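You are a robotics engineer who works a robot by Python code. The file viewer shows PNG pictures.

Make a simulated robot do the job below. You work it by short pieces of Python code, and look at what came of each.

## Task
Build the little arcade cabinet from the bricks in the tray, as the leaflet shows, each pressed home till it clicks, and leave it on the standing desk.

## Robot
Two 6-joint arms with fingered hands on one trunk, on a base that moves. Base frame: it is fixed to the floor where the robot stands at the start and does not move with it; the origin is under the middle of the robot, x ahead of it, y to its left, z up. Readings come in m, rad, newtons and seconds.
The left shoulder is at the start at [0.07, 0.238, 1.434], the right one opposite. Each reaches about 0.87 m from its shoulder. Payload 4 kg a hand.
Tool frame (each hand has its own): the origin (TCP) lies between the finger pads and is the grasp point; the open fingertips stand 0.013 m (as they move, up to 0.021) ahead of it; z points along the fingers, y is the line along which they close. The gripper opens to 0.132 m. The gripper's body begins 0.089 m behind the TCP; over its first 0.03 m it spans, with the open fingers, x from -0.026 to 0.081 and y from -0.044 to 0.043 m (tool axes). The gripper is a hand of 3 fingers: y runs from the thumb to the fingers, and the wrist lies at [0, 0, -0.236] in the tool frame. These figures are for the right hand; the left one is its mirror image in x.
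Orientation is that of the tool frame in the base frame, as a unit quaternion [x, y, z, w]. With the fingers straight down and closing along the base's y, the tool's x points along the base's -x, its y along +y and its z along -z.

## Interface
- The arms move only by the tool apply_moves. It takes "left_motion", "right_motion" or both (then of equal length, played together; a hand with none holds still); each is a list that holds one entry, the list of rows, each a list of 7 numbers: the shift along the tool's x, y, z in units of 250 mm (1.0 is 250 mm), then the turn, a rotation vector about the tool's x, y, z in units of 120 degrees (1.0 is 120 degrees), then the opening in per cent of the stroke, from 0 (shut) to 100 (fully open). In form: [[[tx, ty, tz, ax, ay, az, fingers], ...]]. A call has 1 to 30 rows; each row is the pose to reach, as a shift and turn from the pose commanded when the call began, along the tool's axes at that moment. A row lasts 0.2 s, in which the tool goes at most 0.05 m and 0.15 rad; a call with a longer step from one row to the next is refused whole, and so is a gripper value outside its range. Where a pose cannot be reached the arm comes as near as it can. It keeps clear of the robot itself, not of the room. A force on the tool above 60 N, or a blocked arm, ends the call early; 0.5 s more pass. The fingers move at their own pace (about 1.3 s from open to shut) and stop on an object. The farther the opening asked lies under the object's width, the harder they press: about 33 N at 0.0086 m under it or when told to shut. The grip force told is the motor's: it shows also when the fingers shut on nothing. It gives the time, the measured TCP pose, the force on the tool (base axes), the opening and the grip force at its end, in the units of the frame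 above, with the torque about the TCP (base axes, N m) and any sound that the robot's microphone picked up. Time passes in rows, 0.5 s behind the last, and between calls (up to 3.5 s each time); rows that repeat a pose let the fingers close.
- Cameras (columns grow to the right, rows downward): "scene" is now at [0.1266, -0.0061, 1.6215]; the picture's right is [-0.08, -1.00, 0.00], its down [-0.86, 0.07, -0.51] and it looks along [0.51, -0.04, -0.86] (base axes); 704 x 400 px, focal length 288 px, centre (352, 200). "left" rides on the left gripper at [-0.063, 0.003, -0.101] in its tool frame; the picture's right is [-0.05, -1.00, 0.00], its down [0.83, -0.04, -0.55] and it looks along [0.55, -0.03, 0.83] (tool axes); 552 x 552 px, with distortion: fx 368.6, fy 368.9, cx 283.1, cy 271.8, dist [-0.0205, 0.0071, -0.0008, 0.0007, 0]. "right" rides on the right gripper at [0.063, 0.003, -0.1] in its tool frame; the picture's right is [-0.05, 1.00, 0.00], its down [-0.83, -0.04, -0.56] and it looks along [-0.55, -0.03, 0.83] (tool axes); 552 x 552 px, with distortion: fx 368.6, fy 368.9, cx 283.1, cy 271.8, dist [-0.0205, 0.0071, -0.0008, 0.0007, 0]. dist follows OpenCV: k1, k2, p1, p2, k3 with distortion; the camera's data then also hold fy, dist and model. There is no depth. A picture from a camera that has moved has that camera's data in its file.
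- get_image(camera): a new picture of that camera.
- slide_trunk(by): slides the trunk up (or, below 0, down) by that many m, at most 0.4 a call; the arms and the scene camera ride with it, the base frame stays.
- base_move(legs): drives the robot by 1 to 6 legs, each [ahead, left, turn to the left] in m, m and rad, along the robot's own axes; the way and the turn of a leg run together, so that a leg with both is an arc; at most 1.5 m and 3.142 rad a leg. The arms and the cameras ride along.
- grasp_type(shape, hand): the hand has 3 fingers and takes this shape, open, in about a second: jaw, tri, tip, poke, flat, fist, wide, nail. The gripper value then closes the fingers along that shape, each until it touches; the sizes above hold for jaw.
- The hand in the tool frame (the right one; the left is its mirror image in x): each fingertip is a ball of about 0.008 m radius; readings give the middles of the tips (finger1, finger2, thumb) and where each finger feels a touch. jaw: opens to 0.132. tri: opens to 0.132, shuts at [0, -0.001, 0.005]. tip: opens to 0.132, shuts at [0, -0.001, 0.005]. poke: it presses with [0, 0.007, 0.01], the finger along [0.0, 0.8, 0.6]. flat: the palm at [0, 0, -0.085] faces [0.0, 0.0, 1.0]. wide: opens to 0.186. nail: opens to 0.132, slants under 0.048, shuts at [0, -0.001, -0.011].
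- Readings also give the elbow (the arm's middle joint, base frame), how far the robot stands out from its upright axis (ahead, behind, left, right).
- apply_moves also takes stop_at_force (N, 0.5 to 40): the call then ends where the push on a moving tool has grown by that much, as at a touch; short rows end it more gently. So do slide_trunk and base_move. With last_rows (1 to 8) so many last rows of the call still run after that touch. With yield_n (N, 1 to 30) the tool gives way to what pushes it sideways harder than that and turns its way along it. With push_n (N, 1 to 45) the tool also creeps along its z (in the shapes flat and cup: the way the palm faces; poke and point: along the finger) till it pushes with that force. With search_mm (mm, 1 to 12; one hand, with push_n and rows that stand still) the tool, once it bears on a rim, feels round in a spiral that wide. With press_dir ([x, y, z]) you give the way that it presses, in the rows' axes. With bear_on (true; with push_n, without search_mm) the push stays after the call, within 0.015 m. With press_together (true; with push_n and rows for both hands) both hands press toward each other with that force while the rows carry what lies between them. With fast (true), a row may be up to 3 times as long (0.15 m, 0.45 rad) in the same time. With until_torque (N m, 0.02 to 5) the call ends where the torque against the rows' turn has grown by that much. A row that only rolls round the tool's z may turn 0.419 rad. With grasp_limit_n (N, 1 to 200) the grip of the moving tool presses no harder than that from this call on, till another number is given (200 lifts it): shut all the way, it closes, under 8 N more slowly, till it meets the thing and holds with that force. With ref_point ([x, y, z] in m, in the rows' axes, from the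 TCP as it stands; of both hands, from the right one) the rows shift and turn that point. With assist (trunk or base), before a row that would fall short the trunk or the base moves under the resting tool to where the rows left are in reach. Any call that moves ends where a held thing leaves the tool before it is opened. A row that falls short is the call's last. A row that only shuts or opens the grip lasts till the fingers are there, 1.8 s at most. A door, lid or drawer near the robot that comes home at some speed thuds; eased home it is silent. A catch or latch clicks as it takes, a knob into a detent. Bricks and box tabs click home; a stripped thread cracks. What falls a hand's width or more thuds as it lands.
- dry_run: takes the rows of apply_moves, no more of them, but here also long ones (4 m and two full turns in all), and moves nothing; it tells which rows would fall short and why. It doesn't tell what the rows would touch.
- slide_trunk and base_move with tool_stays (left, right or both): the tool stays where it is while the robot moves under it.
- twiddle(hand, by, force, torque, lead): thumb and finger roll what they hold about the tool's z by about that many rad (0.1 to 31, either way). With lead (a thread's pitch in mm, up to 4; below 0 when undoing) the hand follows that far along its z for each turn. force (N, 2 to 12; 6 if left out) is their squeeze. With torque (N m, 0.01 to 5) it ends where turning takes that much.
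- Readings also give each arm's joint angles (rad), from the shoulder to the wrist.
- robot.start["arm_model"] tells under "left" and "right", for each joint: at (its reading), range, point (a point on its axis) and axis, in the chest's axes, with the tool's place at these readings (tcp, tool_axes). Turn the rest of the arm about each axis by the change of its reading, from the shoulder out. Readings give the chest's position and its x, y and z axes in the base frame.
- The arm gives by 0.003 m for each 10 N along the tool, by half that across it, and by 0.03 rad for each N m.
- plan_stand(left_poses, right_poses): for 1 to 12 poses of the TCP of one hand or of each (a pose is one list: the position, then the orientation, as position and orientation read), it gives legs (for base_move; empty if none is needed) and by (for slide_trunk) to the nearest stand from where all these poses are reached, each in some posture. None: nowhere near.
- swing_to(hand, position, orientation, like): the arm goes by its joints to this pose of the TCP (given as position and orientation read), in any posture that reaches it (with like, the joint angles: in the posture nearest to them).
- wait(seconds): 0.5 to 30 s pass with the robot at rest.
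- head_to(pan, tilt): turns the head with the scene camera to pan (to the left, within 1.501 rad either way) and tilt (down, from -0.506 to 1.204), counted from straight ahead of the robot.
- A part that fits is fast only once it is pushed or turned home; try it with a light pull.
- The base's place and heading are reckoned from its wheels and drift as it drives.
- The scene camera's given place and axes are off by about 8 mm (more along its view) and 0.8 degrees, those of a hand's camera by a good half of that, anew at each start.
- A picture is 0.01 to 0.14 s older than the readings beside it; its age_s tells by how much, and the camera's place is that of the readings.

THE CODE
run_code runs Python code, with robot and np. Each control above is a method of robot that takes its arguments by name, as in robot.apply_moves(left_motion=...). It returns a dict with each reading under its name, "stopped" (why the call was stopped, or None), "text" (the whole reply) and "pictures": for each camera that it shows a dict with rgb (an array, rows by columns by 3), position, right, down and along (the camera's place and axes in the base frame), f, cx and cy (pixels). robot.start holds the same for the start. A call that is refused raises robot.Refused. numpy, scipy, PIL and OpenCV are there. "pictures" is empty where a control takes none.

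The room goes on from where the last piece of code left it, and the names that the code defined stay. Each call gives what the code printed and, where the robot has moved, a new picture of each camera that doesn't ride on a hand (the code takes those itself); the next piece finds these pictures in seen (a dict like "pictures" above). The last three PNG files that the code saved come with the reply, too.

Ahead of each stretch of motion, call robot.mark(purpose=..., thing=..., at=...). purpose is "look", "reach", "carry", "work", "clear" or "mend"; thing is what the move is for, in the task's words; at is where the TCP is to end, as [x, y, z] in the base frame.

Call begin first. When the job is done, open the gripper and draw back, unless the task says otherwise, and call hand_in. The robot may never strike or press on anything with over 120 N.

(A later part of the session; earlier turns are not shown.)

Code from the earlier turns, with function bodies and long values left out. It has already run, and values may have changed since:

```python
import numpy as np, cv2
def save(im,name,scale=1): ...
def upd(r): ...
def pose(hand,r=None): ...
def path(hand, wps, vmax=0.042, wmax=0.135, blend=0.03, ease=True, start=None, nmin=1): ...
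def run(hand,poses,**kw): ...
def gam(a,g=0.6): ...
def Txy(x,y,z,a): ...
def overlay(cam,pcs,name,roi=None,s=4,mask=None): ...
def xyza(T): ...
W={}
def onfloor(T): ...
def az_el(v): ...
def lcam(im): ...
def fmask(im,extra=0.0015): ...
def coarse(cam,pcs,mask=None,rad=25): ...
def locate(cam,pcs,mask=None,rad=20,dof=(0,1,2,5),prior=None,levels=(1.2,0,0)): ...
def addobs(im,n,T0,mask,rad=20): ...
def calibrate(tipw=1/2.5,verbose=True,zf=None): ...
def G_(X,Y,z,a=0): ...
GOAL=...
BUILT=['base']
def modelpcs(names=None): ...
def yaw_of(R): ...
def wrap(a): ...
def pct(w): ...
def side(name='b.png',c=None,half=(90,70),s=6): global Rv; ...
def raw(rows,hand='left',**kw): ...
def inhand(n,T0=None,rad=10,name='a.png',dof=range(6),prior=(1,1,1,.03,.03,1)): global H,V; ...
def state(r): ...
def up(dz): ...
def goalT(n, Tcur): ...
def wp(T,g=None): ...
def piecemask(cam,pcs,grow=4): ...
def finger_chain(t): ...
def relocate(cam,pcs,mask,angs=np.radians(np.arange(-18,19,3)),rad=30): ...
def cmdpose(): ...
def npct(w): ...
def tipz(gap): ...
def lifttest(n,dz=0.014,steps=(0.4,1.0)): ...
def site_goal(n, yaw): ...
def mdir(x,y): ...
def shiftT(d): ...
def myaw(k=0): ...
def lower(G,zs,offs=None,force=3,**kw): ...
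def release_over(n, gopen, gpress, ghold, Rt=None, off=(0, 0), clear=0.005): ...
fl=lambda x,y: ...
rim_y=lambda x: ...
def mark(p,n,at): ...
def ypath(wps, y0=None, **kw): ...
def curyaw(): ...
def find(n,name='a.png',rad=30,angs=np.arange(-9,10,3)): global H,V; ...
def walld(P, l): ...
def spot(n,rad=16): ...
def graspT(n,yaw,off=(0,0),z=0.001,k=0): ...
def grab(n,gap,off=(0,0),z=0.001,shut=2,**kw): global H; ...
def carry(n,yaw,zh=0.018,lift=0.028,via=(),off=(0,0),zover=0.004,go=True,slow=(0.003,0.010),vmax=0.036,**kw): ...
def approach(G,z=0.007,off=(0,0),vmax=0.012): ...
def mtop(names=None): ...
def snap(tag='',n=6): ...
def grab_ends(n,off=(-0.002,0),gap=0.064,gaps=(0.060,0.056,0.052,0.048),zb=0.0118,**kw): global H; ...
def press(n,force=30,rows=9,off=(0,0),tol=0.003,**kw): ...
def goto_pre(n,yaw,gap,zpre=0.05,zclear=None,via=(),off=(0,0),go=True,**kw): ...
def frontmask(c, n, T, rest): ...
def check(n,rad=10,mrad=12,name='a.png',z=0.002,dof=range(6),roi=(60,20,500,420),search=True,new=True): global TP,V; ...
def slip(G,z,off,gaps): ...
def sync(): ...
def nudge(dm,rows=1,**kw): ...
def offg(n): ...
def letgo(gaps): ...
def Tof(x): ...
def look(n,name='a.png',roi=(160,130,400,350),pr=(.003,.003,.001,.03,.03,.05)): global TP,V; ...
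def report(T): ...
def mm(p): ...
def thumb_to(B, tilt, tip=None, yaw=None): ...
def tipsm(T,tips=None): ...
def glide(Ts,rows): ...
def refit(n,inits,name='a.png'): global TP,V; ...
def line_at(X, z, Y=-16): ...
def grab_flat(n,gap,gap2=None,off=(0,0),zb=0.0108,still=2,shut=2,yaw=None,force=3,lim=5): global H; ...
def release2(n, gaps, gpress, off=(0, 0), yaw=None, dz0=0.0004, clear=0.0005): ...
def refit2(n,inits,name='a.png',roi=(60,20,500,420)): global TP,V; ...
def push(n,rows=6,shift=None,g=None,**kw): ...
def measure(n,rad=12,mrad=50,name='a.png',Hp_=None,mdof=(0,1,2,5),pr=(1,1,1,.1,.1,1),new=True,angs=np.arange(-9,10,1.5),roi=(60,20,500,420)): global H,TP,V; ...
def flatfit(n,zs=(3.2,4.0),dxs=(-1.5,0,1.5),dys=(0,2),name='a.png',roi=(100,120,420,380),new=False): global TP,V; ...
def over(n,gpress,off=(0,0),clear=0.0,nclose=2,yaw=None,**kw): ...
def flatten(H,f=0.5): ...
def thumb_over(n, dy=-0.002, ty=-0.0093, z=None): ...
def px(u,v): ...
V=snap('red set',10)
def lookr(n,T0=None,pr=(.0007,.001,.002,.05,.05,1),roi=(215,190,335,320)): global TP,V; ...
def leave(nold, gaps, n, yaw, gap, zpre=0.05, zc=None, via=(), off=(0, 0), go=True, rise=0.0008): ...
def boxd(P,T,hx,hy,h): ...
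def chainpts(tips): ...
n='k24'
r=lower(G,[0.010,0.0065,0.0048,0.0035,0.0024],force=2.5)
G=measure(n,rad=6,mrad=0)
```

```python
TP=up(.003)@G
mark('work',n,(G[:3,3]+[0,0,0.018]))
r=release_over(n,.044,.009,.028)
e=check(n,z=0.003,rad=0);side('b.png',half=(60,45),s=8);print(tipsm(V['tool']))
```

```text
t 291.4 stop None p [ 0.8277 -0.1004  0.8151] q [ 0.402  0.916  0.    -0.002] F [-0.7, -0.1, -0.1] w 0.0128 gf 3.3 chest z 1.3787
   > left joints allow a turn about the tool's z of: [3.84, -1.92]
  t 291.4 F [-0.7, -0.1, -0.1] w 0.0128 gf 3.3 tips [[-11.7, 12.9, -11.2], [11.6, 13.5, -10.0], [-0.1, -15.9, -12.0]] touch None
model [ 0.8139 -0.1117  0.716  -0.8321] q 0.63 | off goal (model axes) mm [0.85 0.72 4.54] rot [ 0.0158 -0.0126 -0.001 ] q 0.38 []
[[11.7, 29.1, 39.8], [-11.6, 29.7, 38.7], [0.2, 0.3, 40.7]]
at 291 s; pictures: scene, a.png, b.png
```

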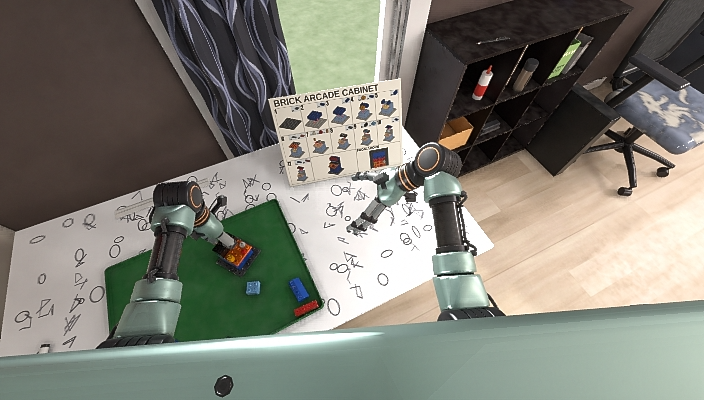

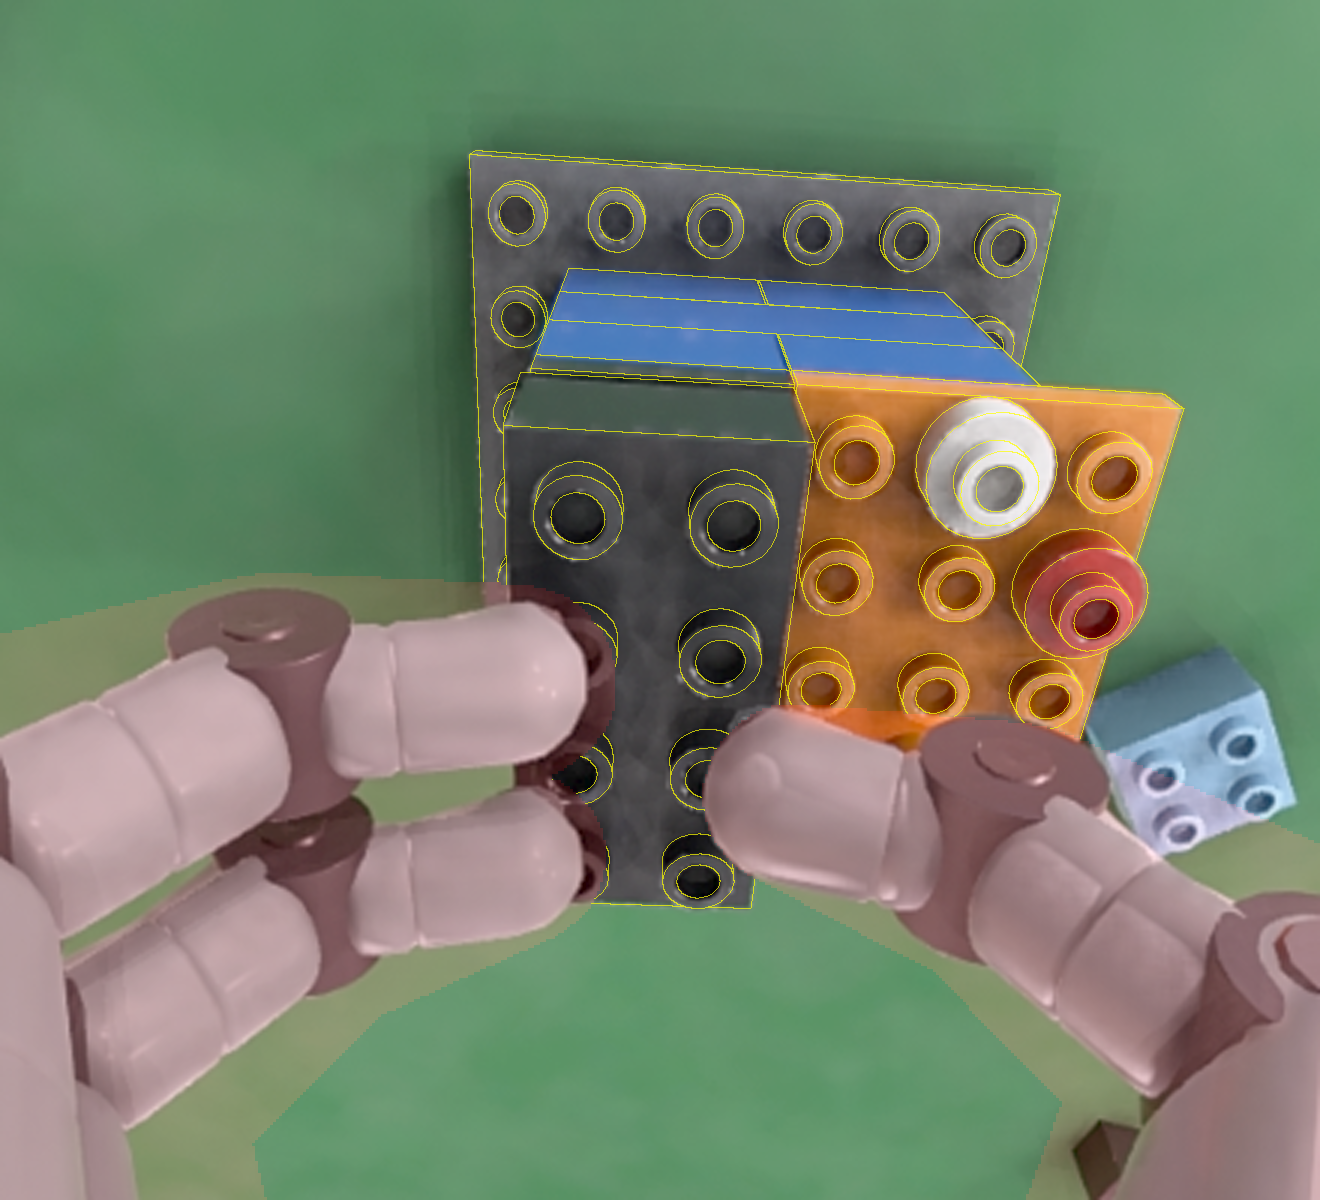

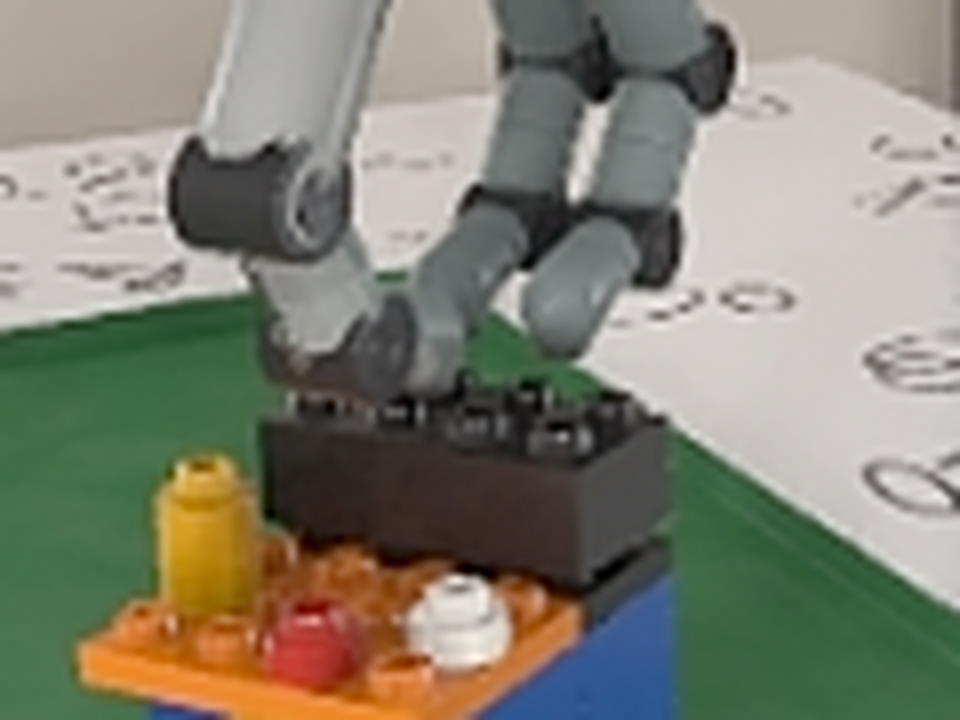

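```python
flatfit(n,zs=(3.2,),dxs=(0,),dys=(0,),name=None)
ok=press(n,32,10);print(ok)
flatfit(n,zs=(0,1.5,3.0),dxs=(0,),dys=(0,),new=True);side('b.png',half=(60,45),s=8)
```

```text
z 3.2 q 0.383 off [-0.17  0.32  3.2 ] yaw 0.001
press point off by [ 0.5  0.4 -1.1]
t 293.9 stop None p [ 0.8309 -0.1005  0.8046] q [0.403 0.915 0.005 0.003] F [-5.3, 4.2, 33.8] w 0.0093 gf 0.0 chest z 1.3794
   > left_mean force: [-3.49, 2.58, 22.85]
   > left_touch: [[-0.0087, 0.0075, -0.0037], [0.0098, 0.0075, -0.0037], [-0.0006, -0.0105, -0.0041]]
   > right_mean force: [-0.16, -0.06, 0.15]
   > left joints allow a turn about the tool's z of: [3.84, -1.92]
   > heard: click
   tips [[-0.0117, 0.011, -0.0103], [0.0119, 0.0114, -0.0124], [0.0006, -0.0122, -0.0135]]
  t 293.9 F [-5.3, 4.2, 33.8] w 0.0093 gf 0.0 tips [[-11.7, 11.0, -10.3], [11.9, 11.4, -12.4], [0.6, -12.2, -13.5]] touch [[-0.0087, 0.0075, -0.0037], [0.0098, 0.0075, -0.0037], [-0.0006, -0.0105, -0.0041]]
True
model [ 0.8144 -0.1107  0.7168 -0.8331] 0.59
z 0 q 0.33 off [0.13 0.3  0.  ] yaw -0.0003
z 1.5 q 0.231 off [0.96 0.31 1.5 ] yaw 0.0011
z 3.0 q 0.013 off [0.08 0.3  3.  ] yaw -0.0132
at 294 s; pictures: scene, a.png, b.png
```

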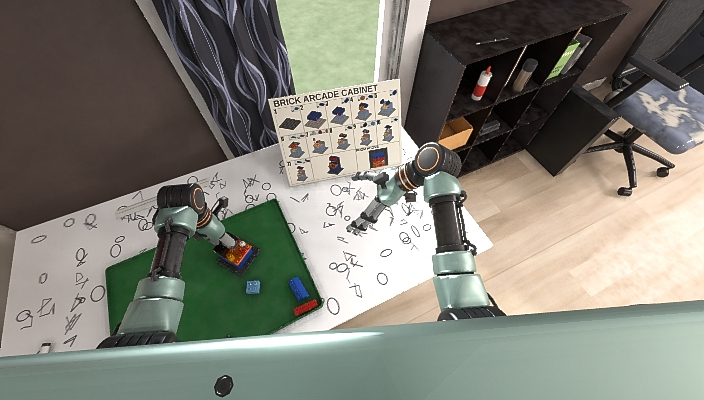

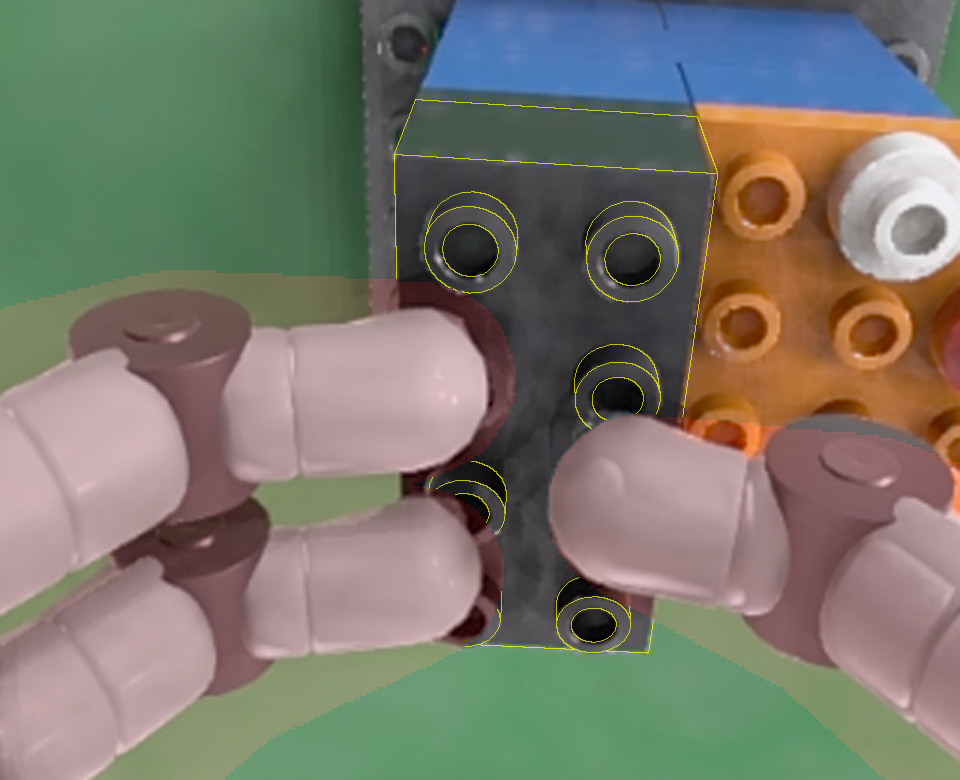

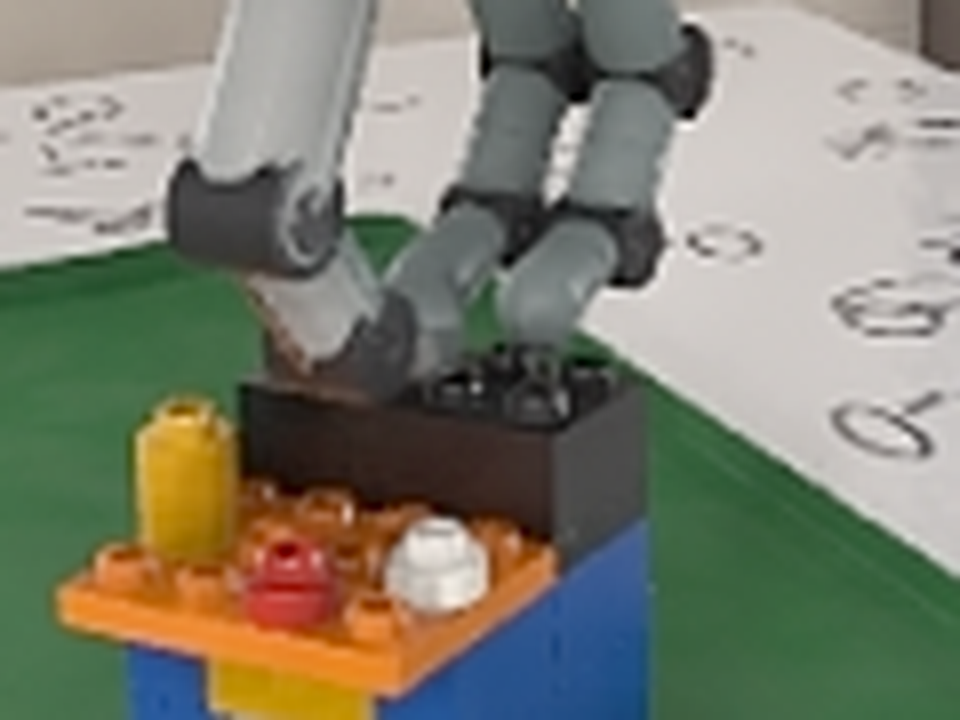

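```python
BUILT.append('k24');n='k12a'
r=goto_pre(n,xyza(W[n])[3]+np.pi/2,0.042,zpre=0.052)
if isinstance(r,dict):
    find(n,rad=16)
```

```text
commanded - measured [ 0.0001 -0.0016 -0.0176]
t 296.4 stop None p [ 0.5784 -0.0541  0.7734] q [ 0.536  0.844 -0.004 -0.004] F [-0.4, 0.1, -1.0] w 0.0409 gf 0.0 chest z 1.3794
   > left joints allow a turn about the tool's z of: [3.84, -2.094]
  t 296.4 F [-0.4, 0.1, -1.0] w 0.0409 gf 0.0 tips [[-11.8, 28.4, -11.2], [11.8, 29.1, -11.1], [-0.2, -29.9, -11.7]] touch None
k12a [ 0.5805 -0.0557  0.7177 -2.6917] was [ 0.5799 -0.0527  0.7167 -2.7106] q 0.63 sig [0.     0.0001 0.0002 0.0023]
at 296 s; pictures: scene, a.png
```

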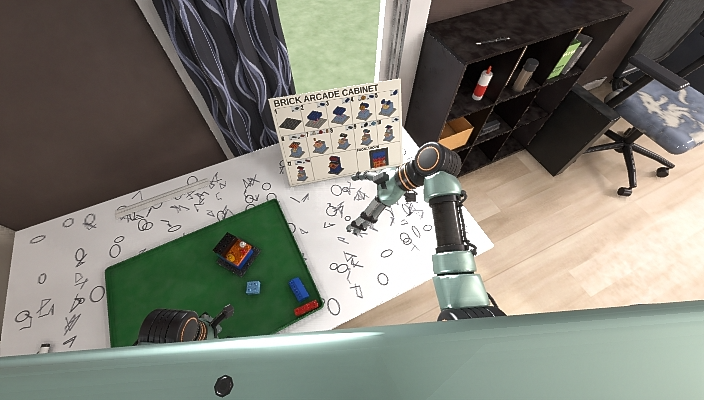

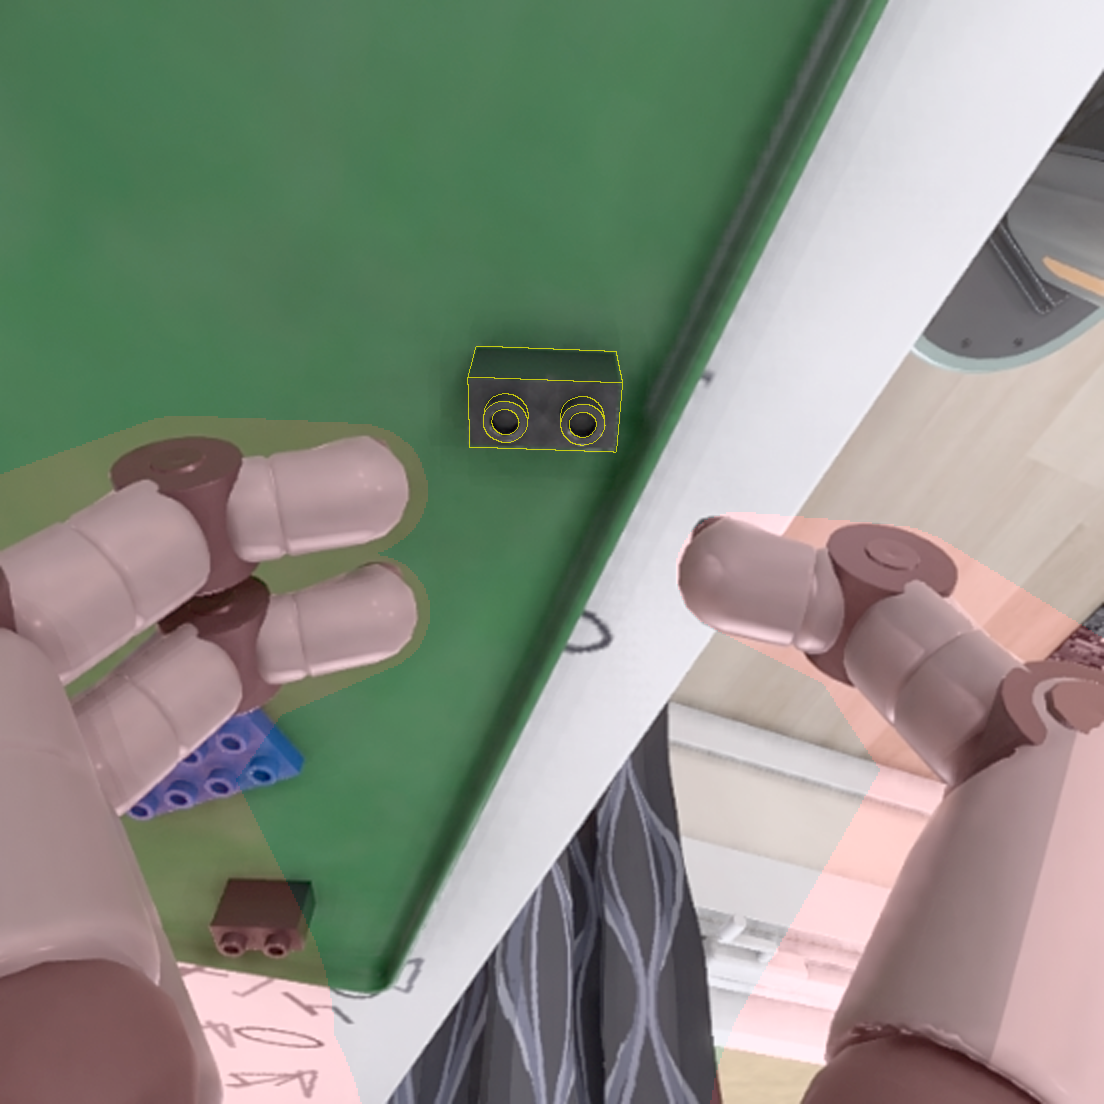

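```python
def straddle(n,gap,z,off=(0,0)):
    p0,R0_=sync();Tg=graspT(n,curyaw(),off,z)
    mid=Tg[:3,3]+[0,0,min(0.02,(p0[2]-Tg[2,3])*0.55)]
    ps=path('left',[(mid,Tg[:3,:3],pct(gap)),(Tg[:3,3],Tg[:3,:3],pct(gap))],vmax=0.018,blend=0.008)
    mark('reach',n,Tg[:3,3]);r=run('left',ps);state(r);return r
r=straddle(n,0.036,0.0148)
T=inhand(n,prior=(1,1,1,.01,.01,1))
```

```text
t 297.8 stop None p [ 0.5818 -0.0565  0.7304] q [ 0.532  0.847  0.001 -0.003] F [-0.3, 0.8, 0.1] w 0.0356 gf 0.1 chest z 1.3794
   > left joints allow a turn about the tool's z of: [3.665, -2.094]
  t 297.8 F [-0.3, 0.8, 0.1] w 0.0356 gf 0.1 tips [[-12.1, 26.2, -10.0], [11.8, 25.7, -10.4], [-0.3, -26.6, -12.0]] touch None
in tool [ 0.001  -0.0007  0.0126] tilt [-0.0165 -0.0131] yaw -1.5775 world [ 0.5817 -0.0553  0.7186 -2.7025] q 0.6
at 298 s; pictures: scene, a.png
```

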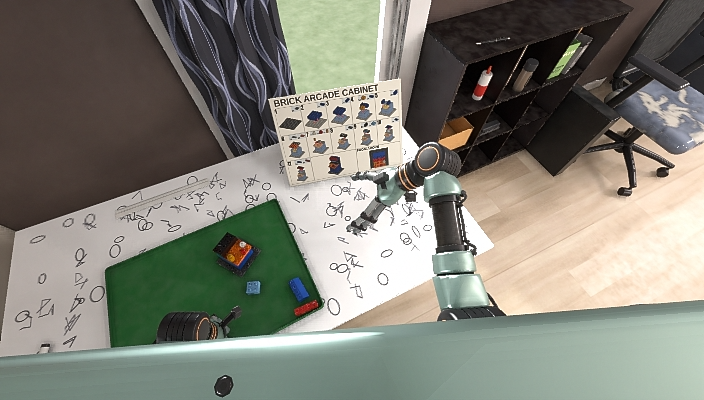

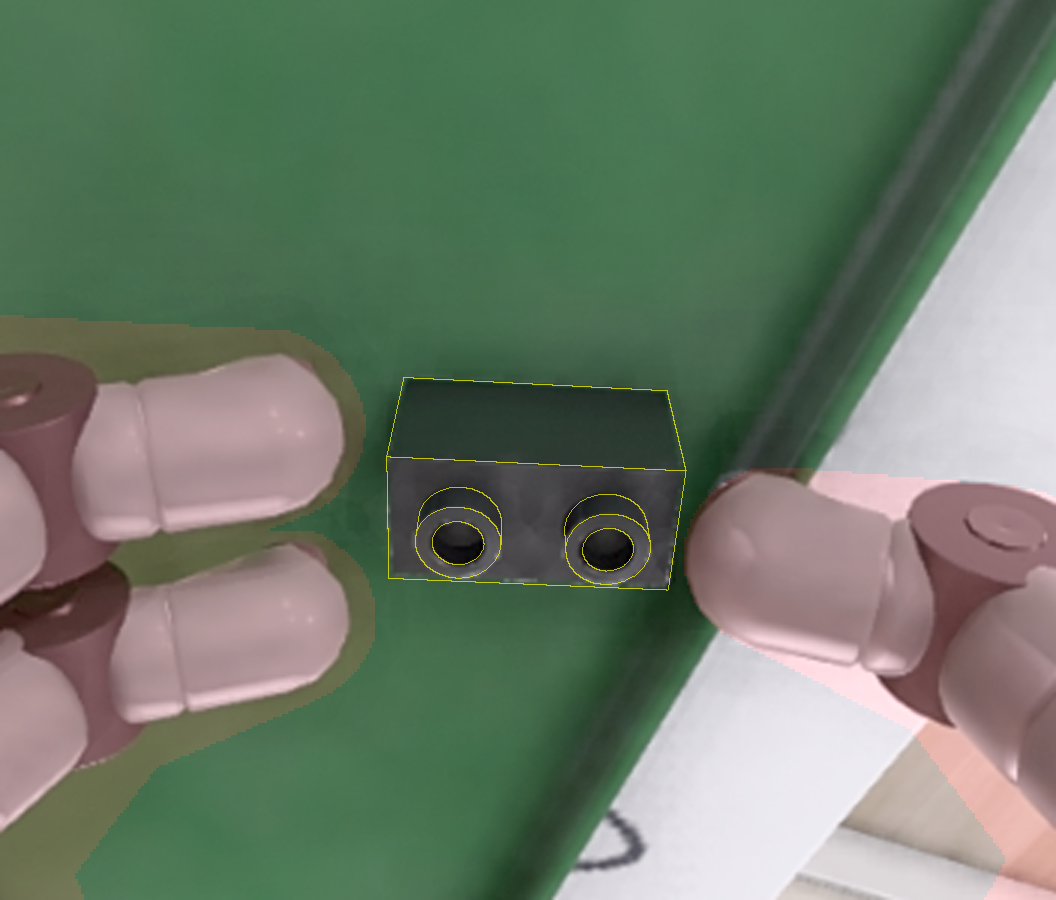

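```python
p0,R0_=pose('left')
r=run('left',[(p0+R0_@np.array([0.0005,0,0]),R0_,0)],grasp_limit_n=5);state(r)
T=inhand(n,T0=T,prior=(1,1,1,.05,.05,1))
```

```text
t 299.1 stop None p [ 0.5826 -0.0554  0.7293] q [ 0.532  0.847  0.001 -0.003] F [-0.4, -0.4, 0.3] w 0.0201 gf 0.0 chest z 1.3794
   > left joints allow a turn about the tool's z of: [3.665, -2.094]
  t 299.1 F [-0.4, -0.4, 0.3] w 0.0201 gf 0.0 tips [[-12.0, 11.1, -10.9], [12.3, 20.0, -10.2], [-0.1, -23.7, -12.5]] touch None
in tool [0.0017 0.0001 0.0126] tilt [-0.0079 -0.0164] yaw -1.5527 world [ 0.58   -0.0543  0.7175 -2.6761] q 0.26
at 300 s; pictures: scene, a.png
```

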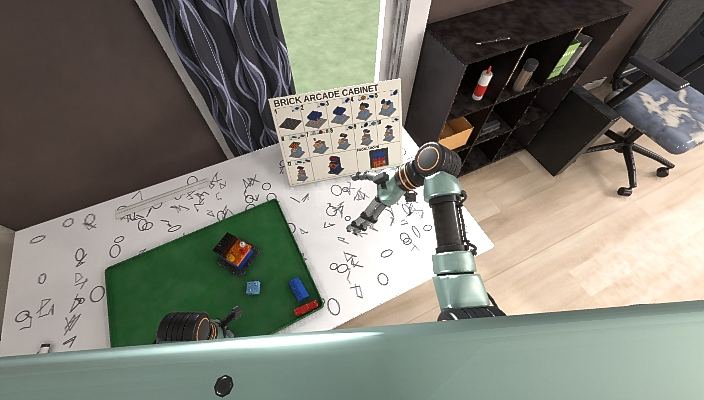

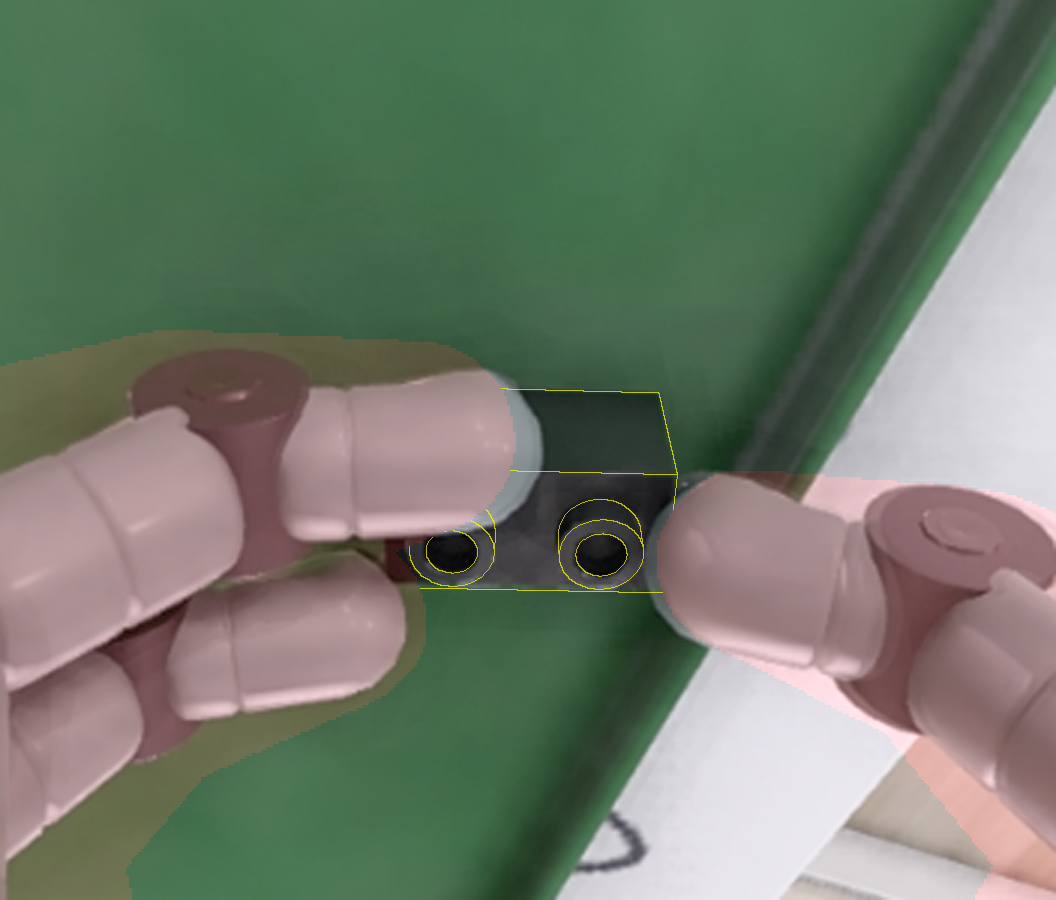

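```python
r=robot.get_image(camera='left');print({k:r[k] for k in r if k.startswith('left') or k=='time'})
if 'left_fingertips' in r: upd(r)
T=inhand(n,T0=T,prior=(1,1,1,.05,.05,1));save(gam(V['rgb'][170:350,150:390],0.6),'b.png',5)
```

```text
{}
in tool [0.0018 0.     0.0126] tilt [-0.014  -0.0127] yaw -1.5511 world [ 0.5799 -0.0542  0.7175 -2.6744] q 0.22
at 300 s; pictures: a.png, b.png
```

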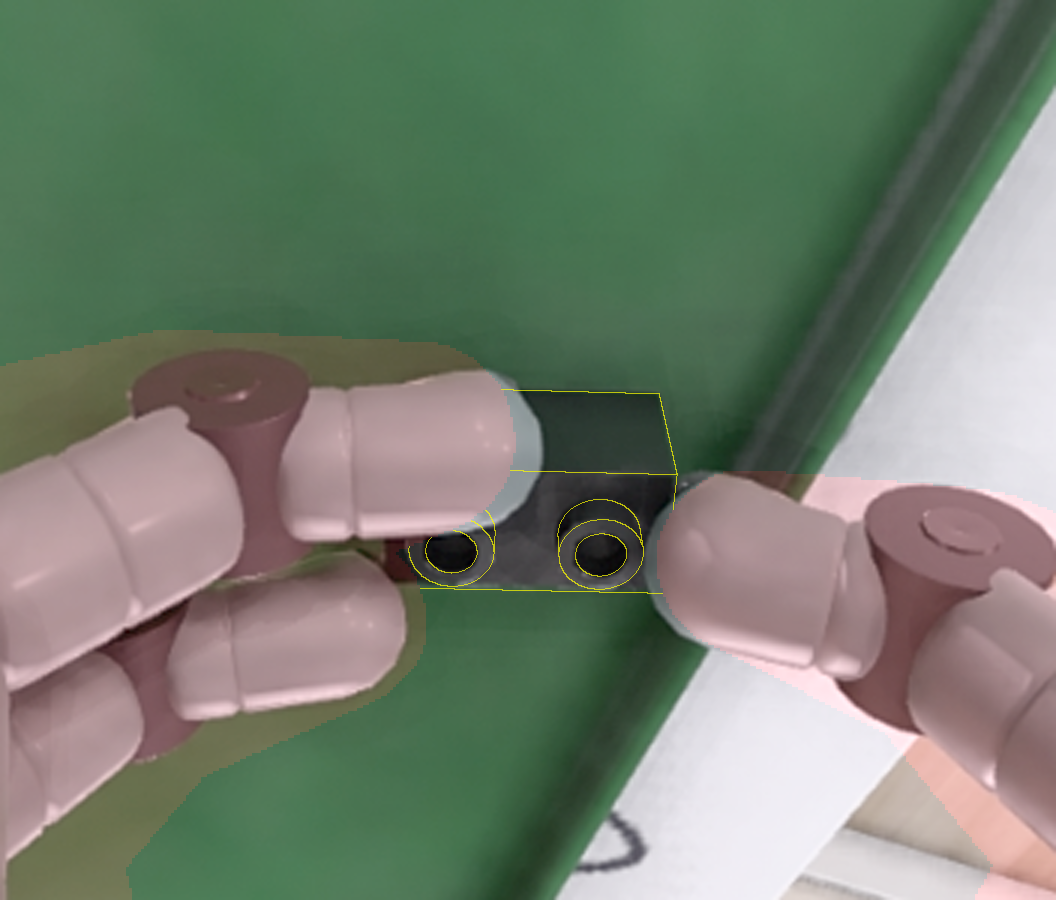

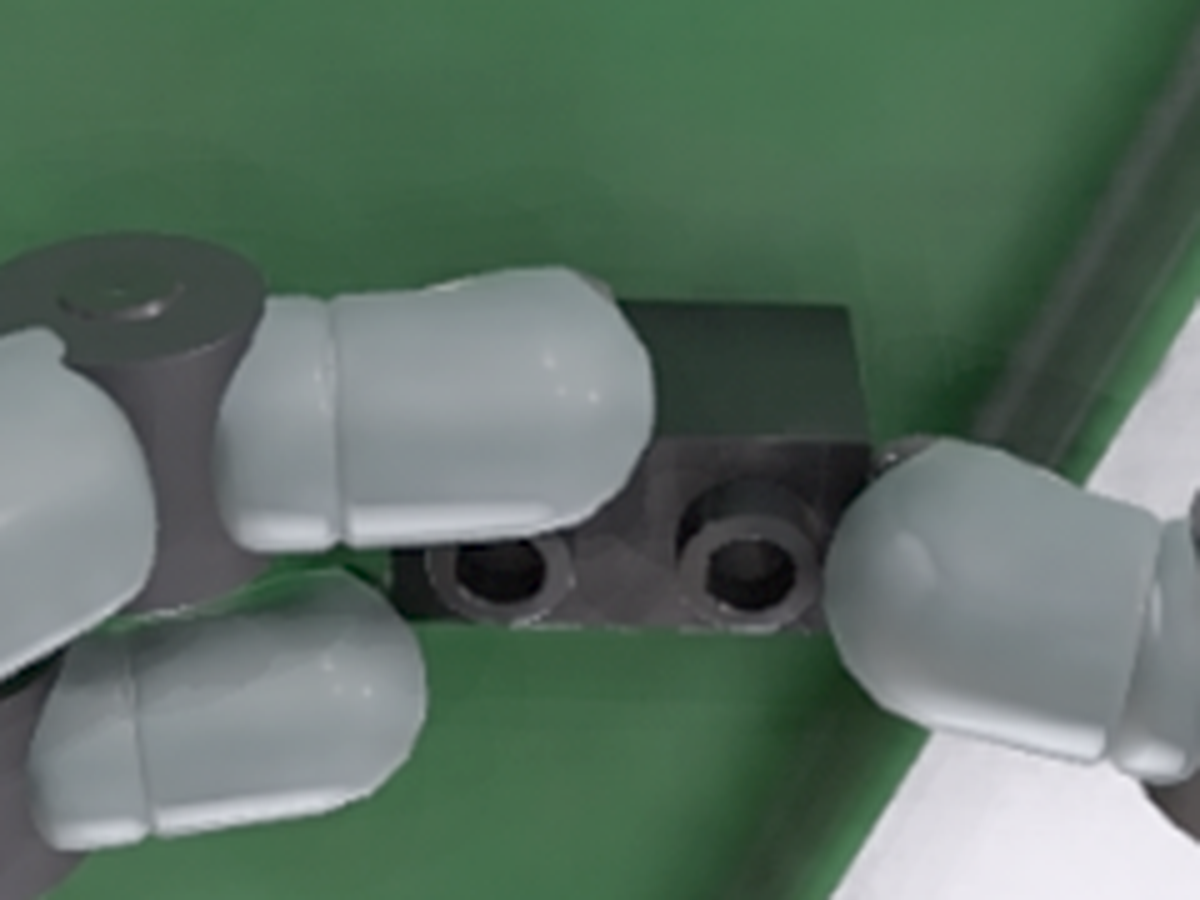

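```python
p0,R0_=pose('left');mark('carry',n,p0+[0,0,0.012])
r=run('left',[(p0+[0,0,s],R0_,0) for s in (0.003,0.010,0.014)]);state(r)
T=inhand(n,T0=up(0.014)@T,prior=(1,1,1,.05,.05,1));side('b.png',half=(60,45),s=8)
```

```text
t 300.6 stop None p [ 0.5836 -0.0546  0.7427] q [ 0.532  0.847  0.001 -0.003] F [0.0, 0.0, -0.1] w 0.0124 gf 5.0 chest z 1.3794
   > left_touch: [-, [0.0082, 0.017, -0.002], [0.0053, -0.0138, -0.0033]]
   > left joints allow a turn about the tool's z of: [3.665, -2.094]
  t 300.6 F [0.0, 0.0, -0.1] w 0.0124 gf 5.0 tips [[-11.4, 1.8, -12.1], [12.5, 21.6, -9.4], [0.1, -19.9, -11.1]] touch [None, [0.0082, 0.017, -0.002], [0.0053, -0.0138, -0.0033]]
in tool [0.0032 0.0016 0.018 ] tilt [0.0612 0.0091] yaw -1.5743 world [ 0.5816 -0.0512  0.7261 -2.6997] q 0.38
at 301 s; pictures: scene, a.png, b.png
```

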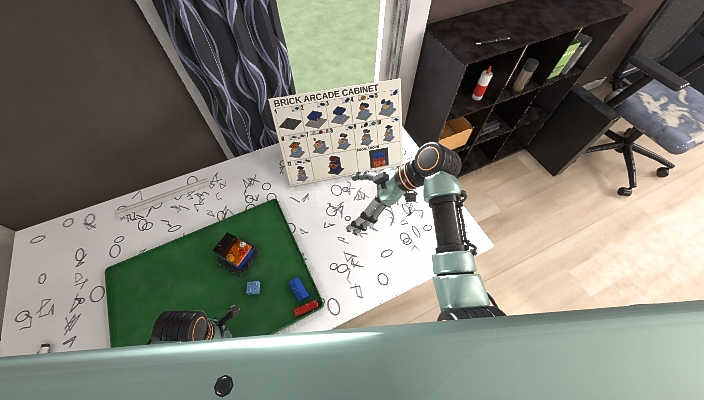

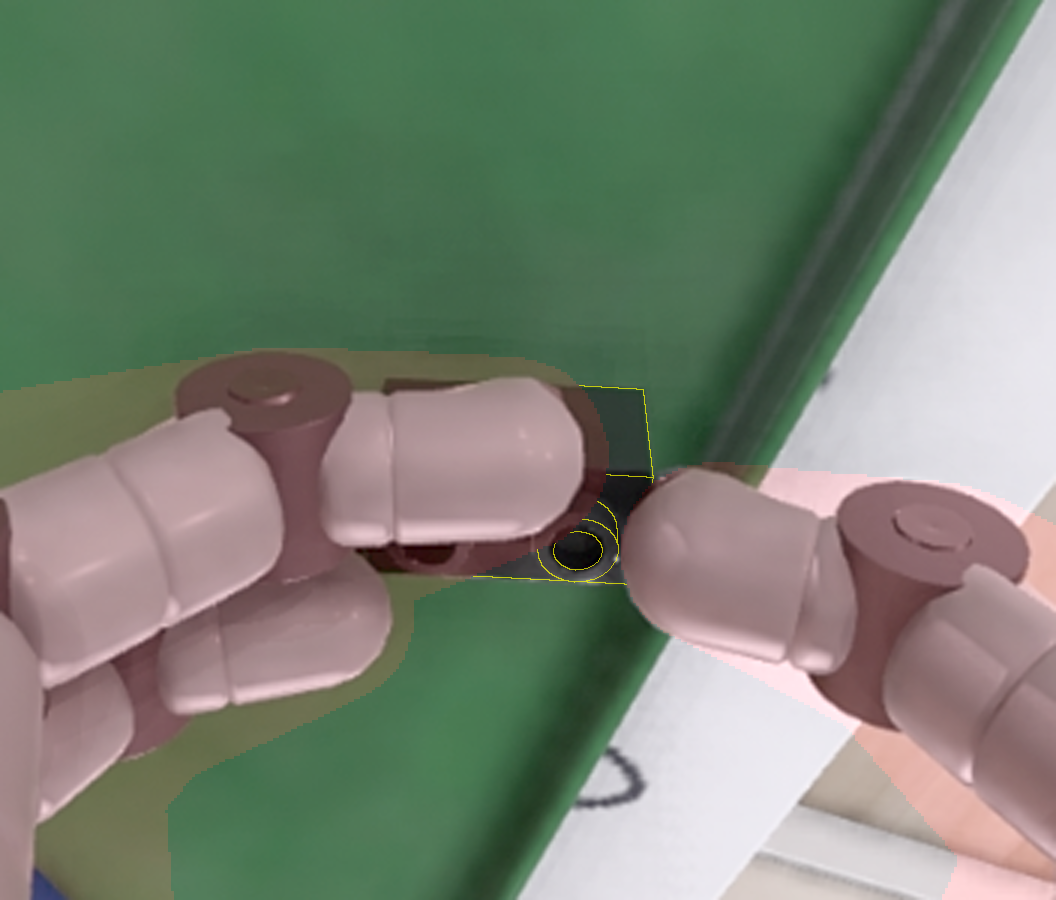

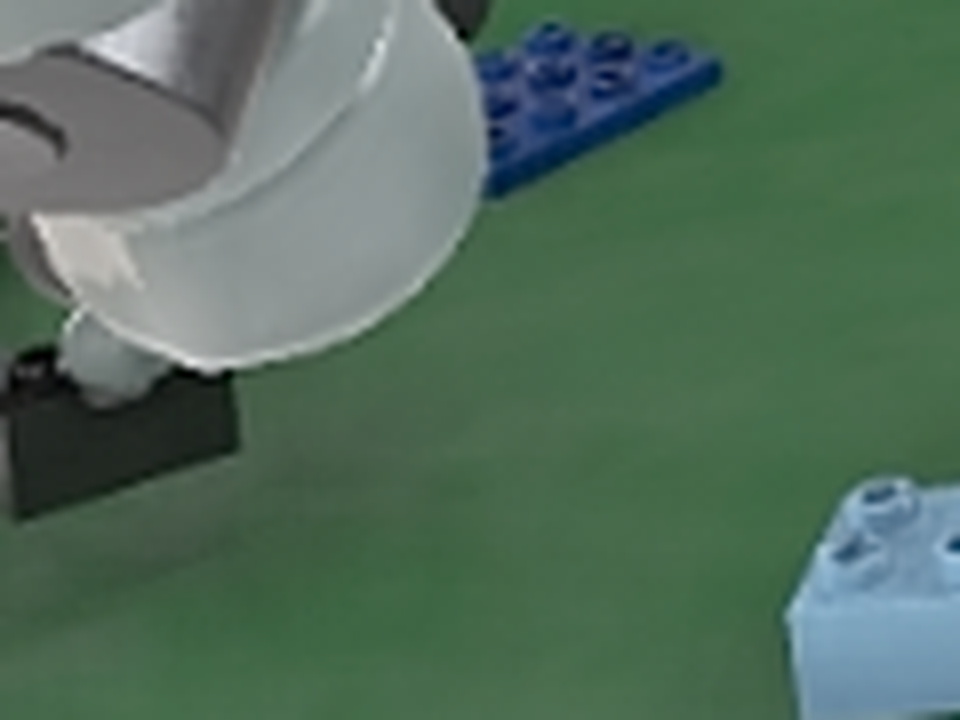

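```python
p0,R0_=pose('left');zf=0.7172;pt=np.array([*p0[:2],zf+0.0128]);mark('mend',n,pt)
r=run('left',[(np.array([*p0[:2],zf+z]),R0_,0) for z in (0.021,0.017,0.0148,0.0128)],stop_at_force=7);state(r)
T=inhand(n,T0=onfloor(T),prior=(1,1,1,.05,.05,1));side('b.png',half=(60,45),s=8)
```

```text
t 301.6 stop None p [ 0.5838 -0.0563  0.7299] q [ 0.532  0.847  0.001 -0.003] F [-0.2, 1.0, 1.7] w 0.0124 gf 4.6 chest z 1.3794
   > left_touch: [-, [0.0087, 0.017, -0.0015], [0.0046, -0.0151, -0.003]]
   > left joints allow a turn about the tool's z of: [3.665, -2.094]
  t 301.6 F [-0.2, 1.0, 1.7] w 0.0124 gf 4.6 tips [[-11.4, 1.8, -12.1], [11.4, 21.4, -10.0], [0.1, -19.9, -11.1]] touch [None, [0.0087, 0.017, -0.0015], [0.0046, -0.0151, -0.003]]
in tool [0.0026 0.002  0.0173] tilt [ 0.0646 -0.0087] yaw -1.5972 world [ 0.5831 -0.0508  0.714  -2.72  ] q 0.4
at 302 s; pictures: scene, a.png, b.png
```

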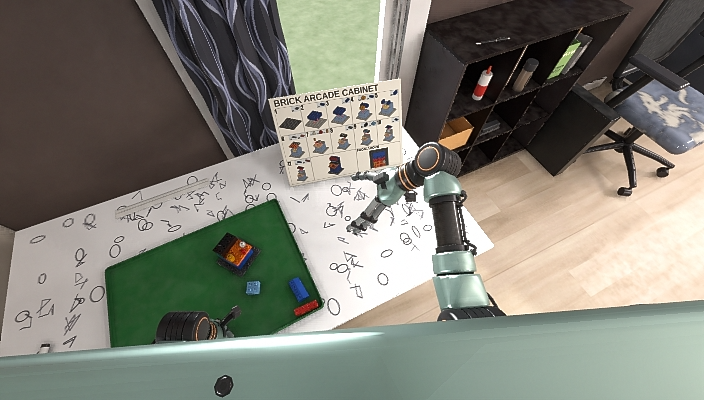

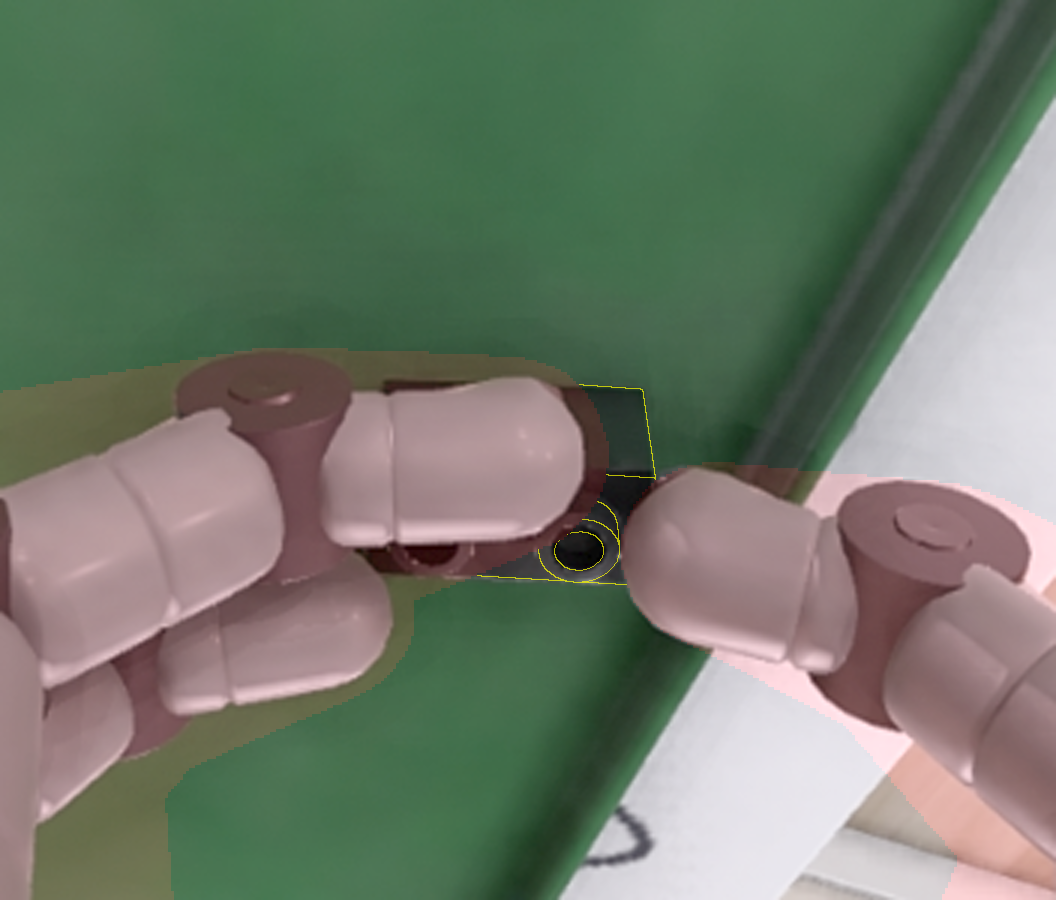

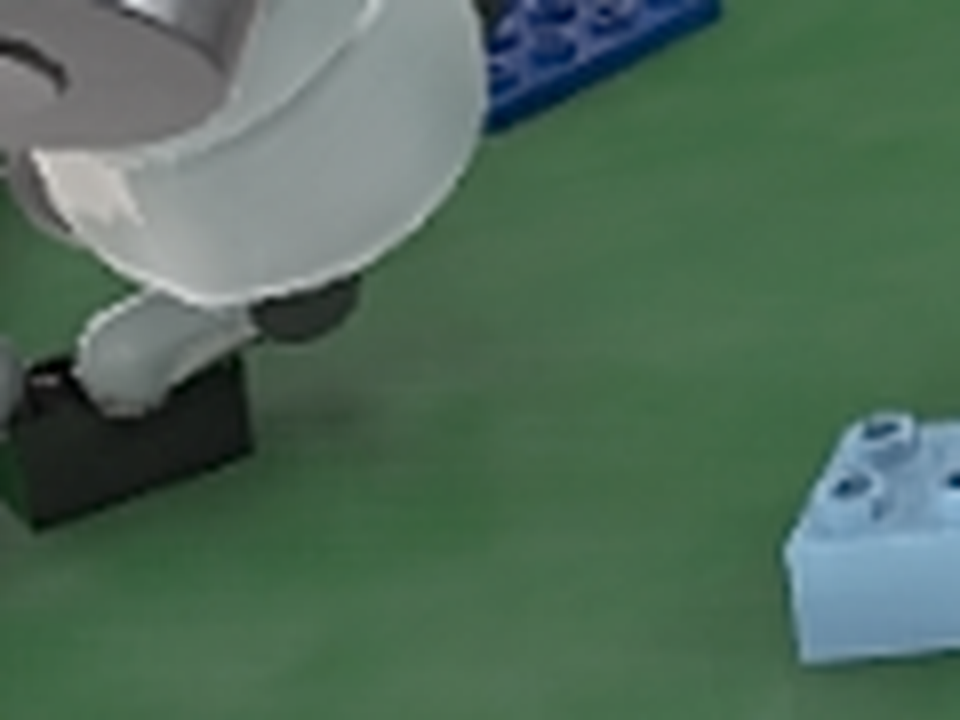

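```python
V=snap('k12a floor',10);c=lcam(V);mk=fmask(V,0.0003);print(V['tool'][:3,3])
for z in (0.7160,0.7172,0.7184):
    a=xyza(T);f=locate(c,[('b12',Txy(a[0],a[1],z,a[3]))],mk,8,dof=(0,1,3,4,5),prior=[1,1,1,.03,.03,1],levels=(1.2,0,0));Hh=np.linalg.inv(V['tool'])@f['T'];print(z,Hh[:3,3],Hh[:2,2],wrap(np.arctan2(Hh[1,0],-Hh[0,0])),f['q'])
    if z==0.7172: H=Hh;Tf=f['T']
a1=overlay(c,[('b12',Tf)],None,roi=(190,200,350,320),s=6);a0=cv2.resize(gam(V['rgb'][200:320,190:350],0.45),None,fx=6,fy=6,interpolation=cv2.INTER_CUBIC);save(np.hstack([a0,a1]),'a.png')
```

```text
[ 0.5825 -0.054   0.7313]
0.716 [0.0016 0.0022 0.0153] [ 0.0278 -0.0039] -1.6080856799333045 0.30904835
0.7172 [0.0009 0.0025 0.0141] [ 0.0165 -0.0117] -1.6245801646674705 0.29679054
0.7184 [0.0003 0.0027 0.0129] [ 0.006  -0.0197] -1.6325767060807812 0.28705597
at 302 s; pictures: a.png
```

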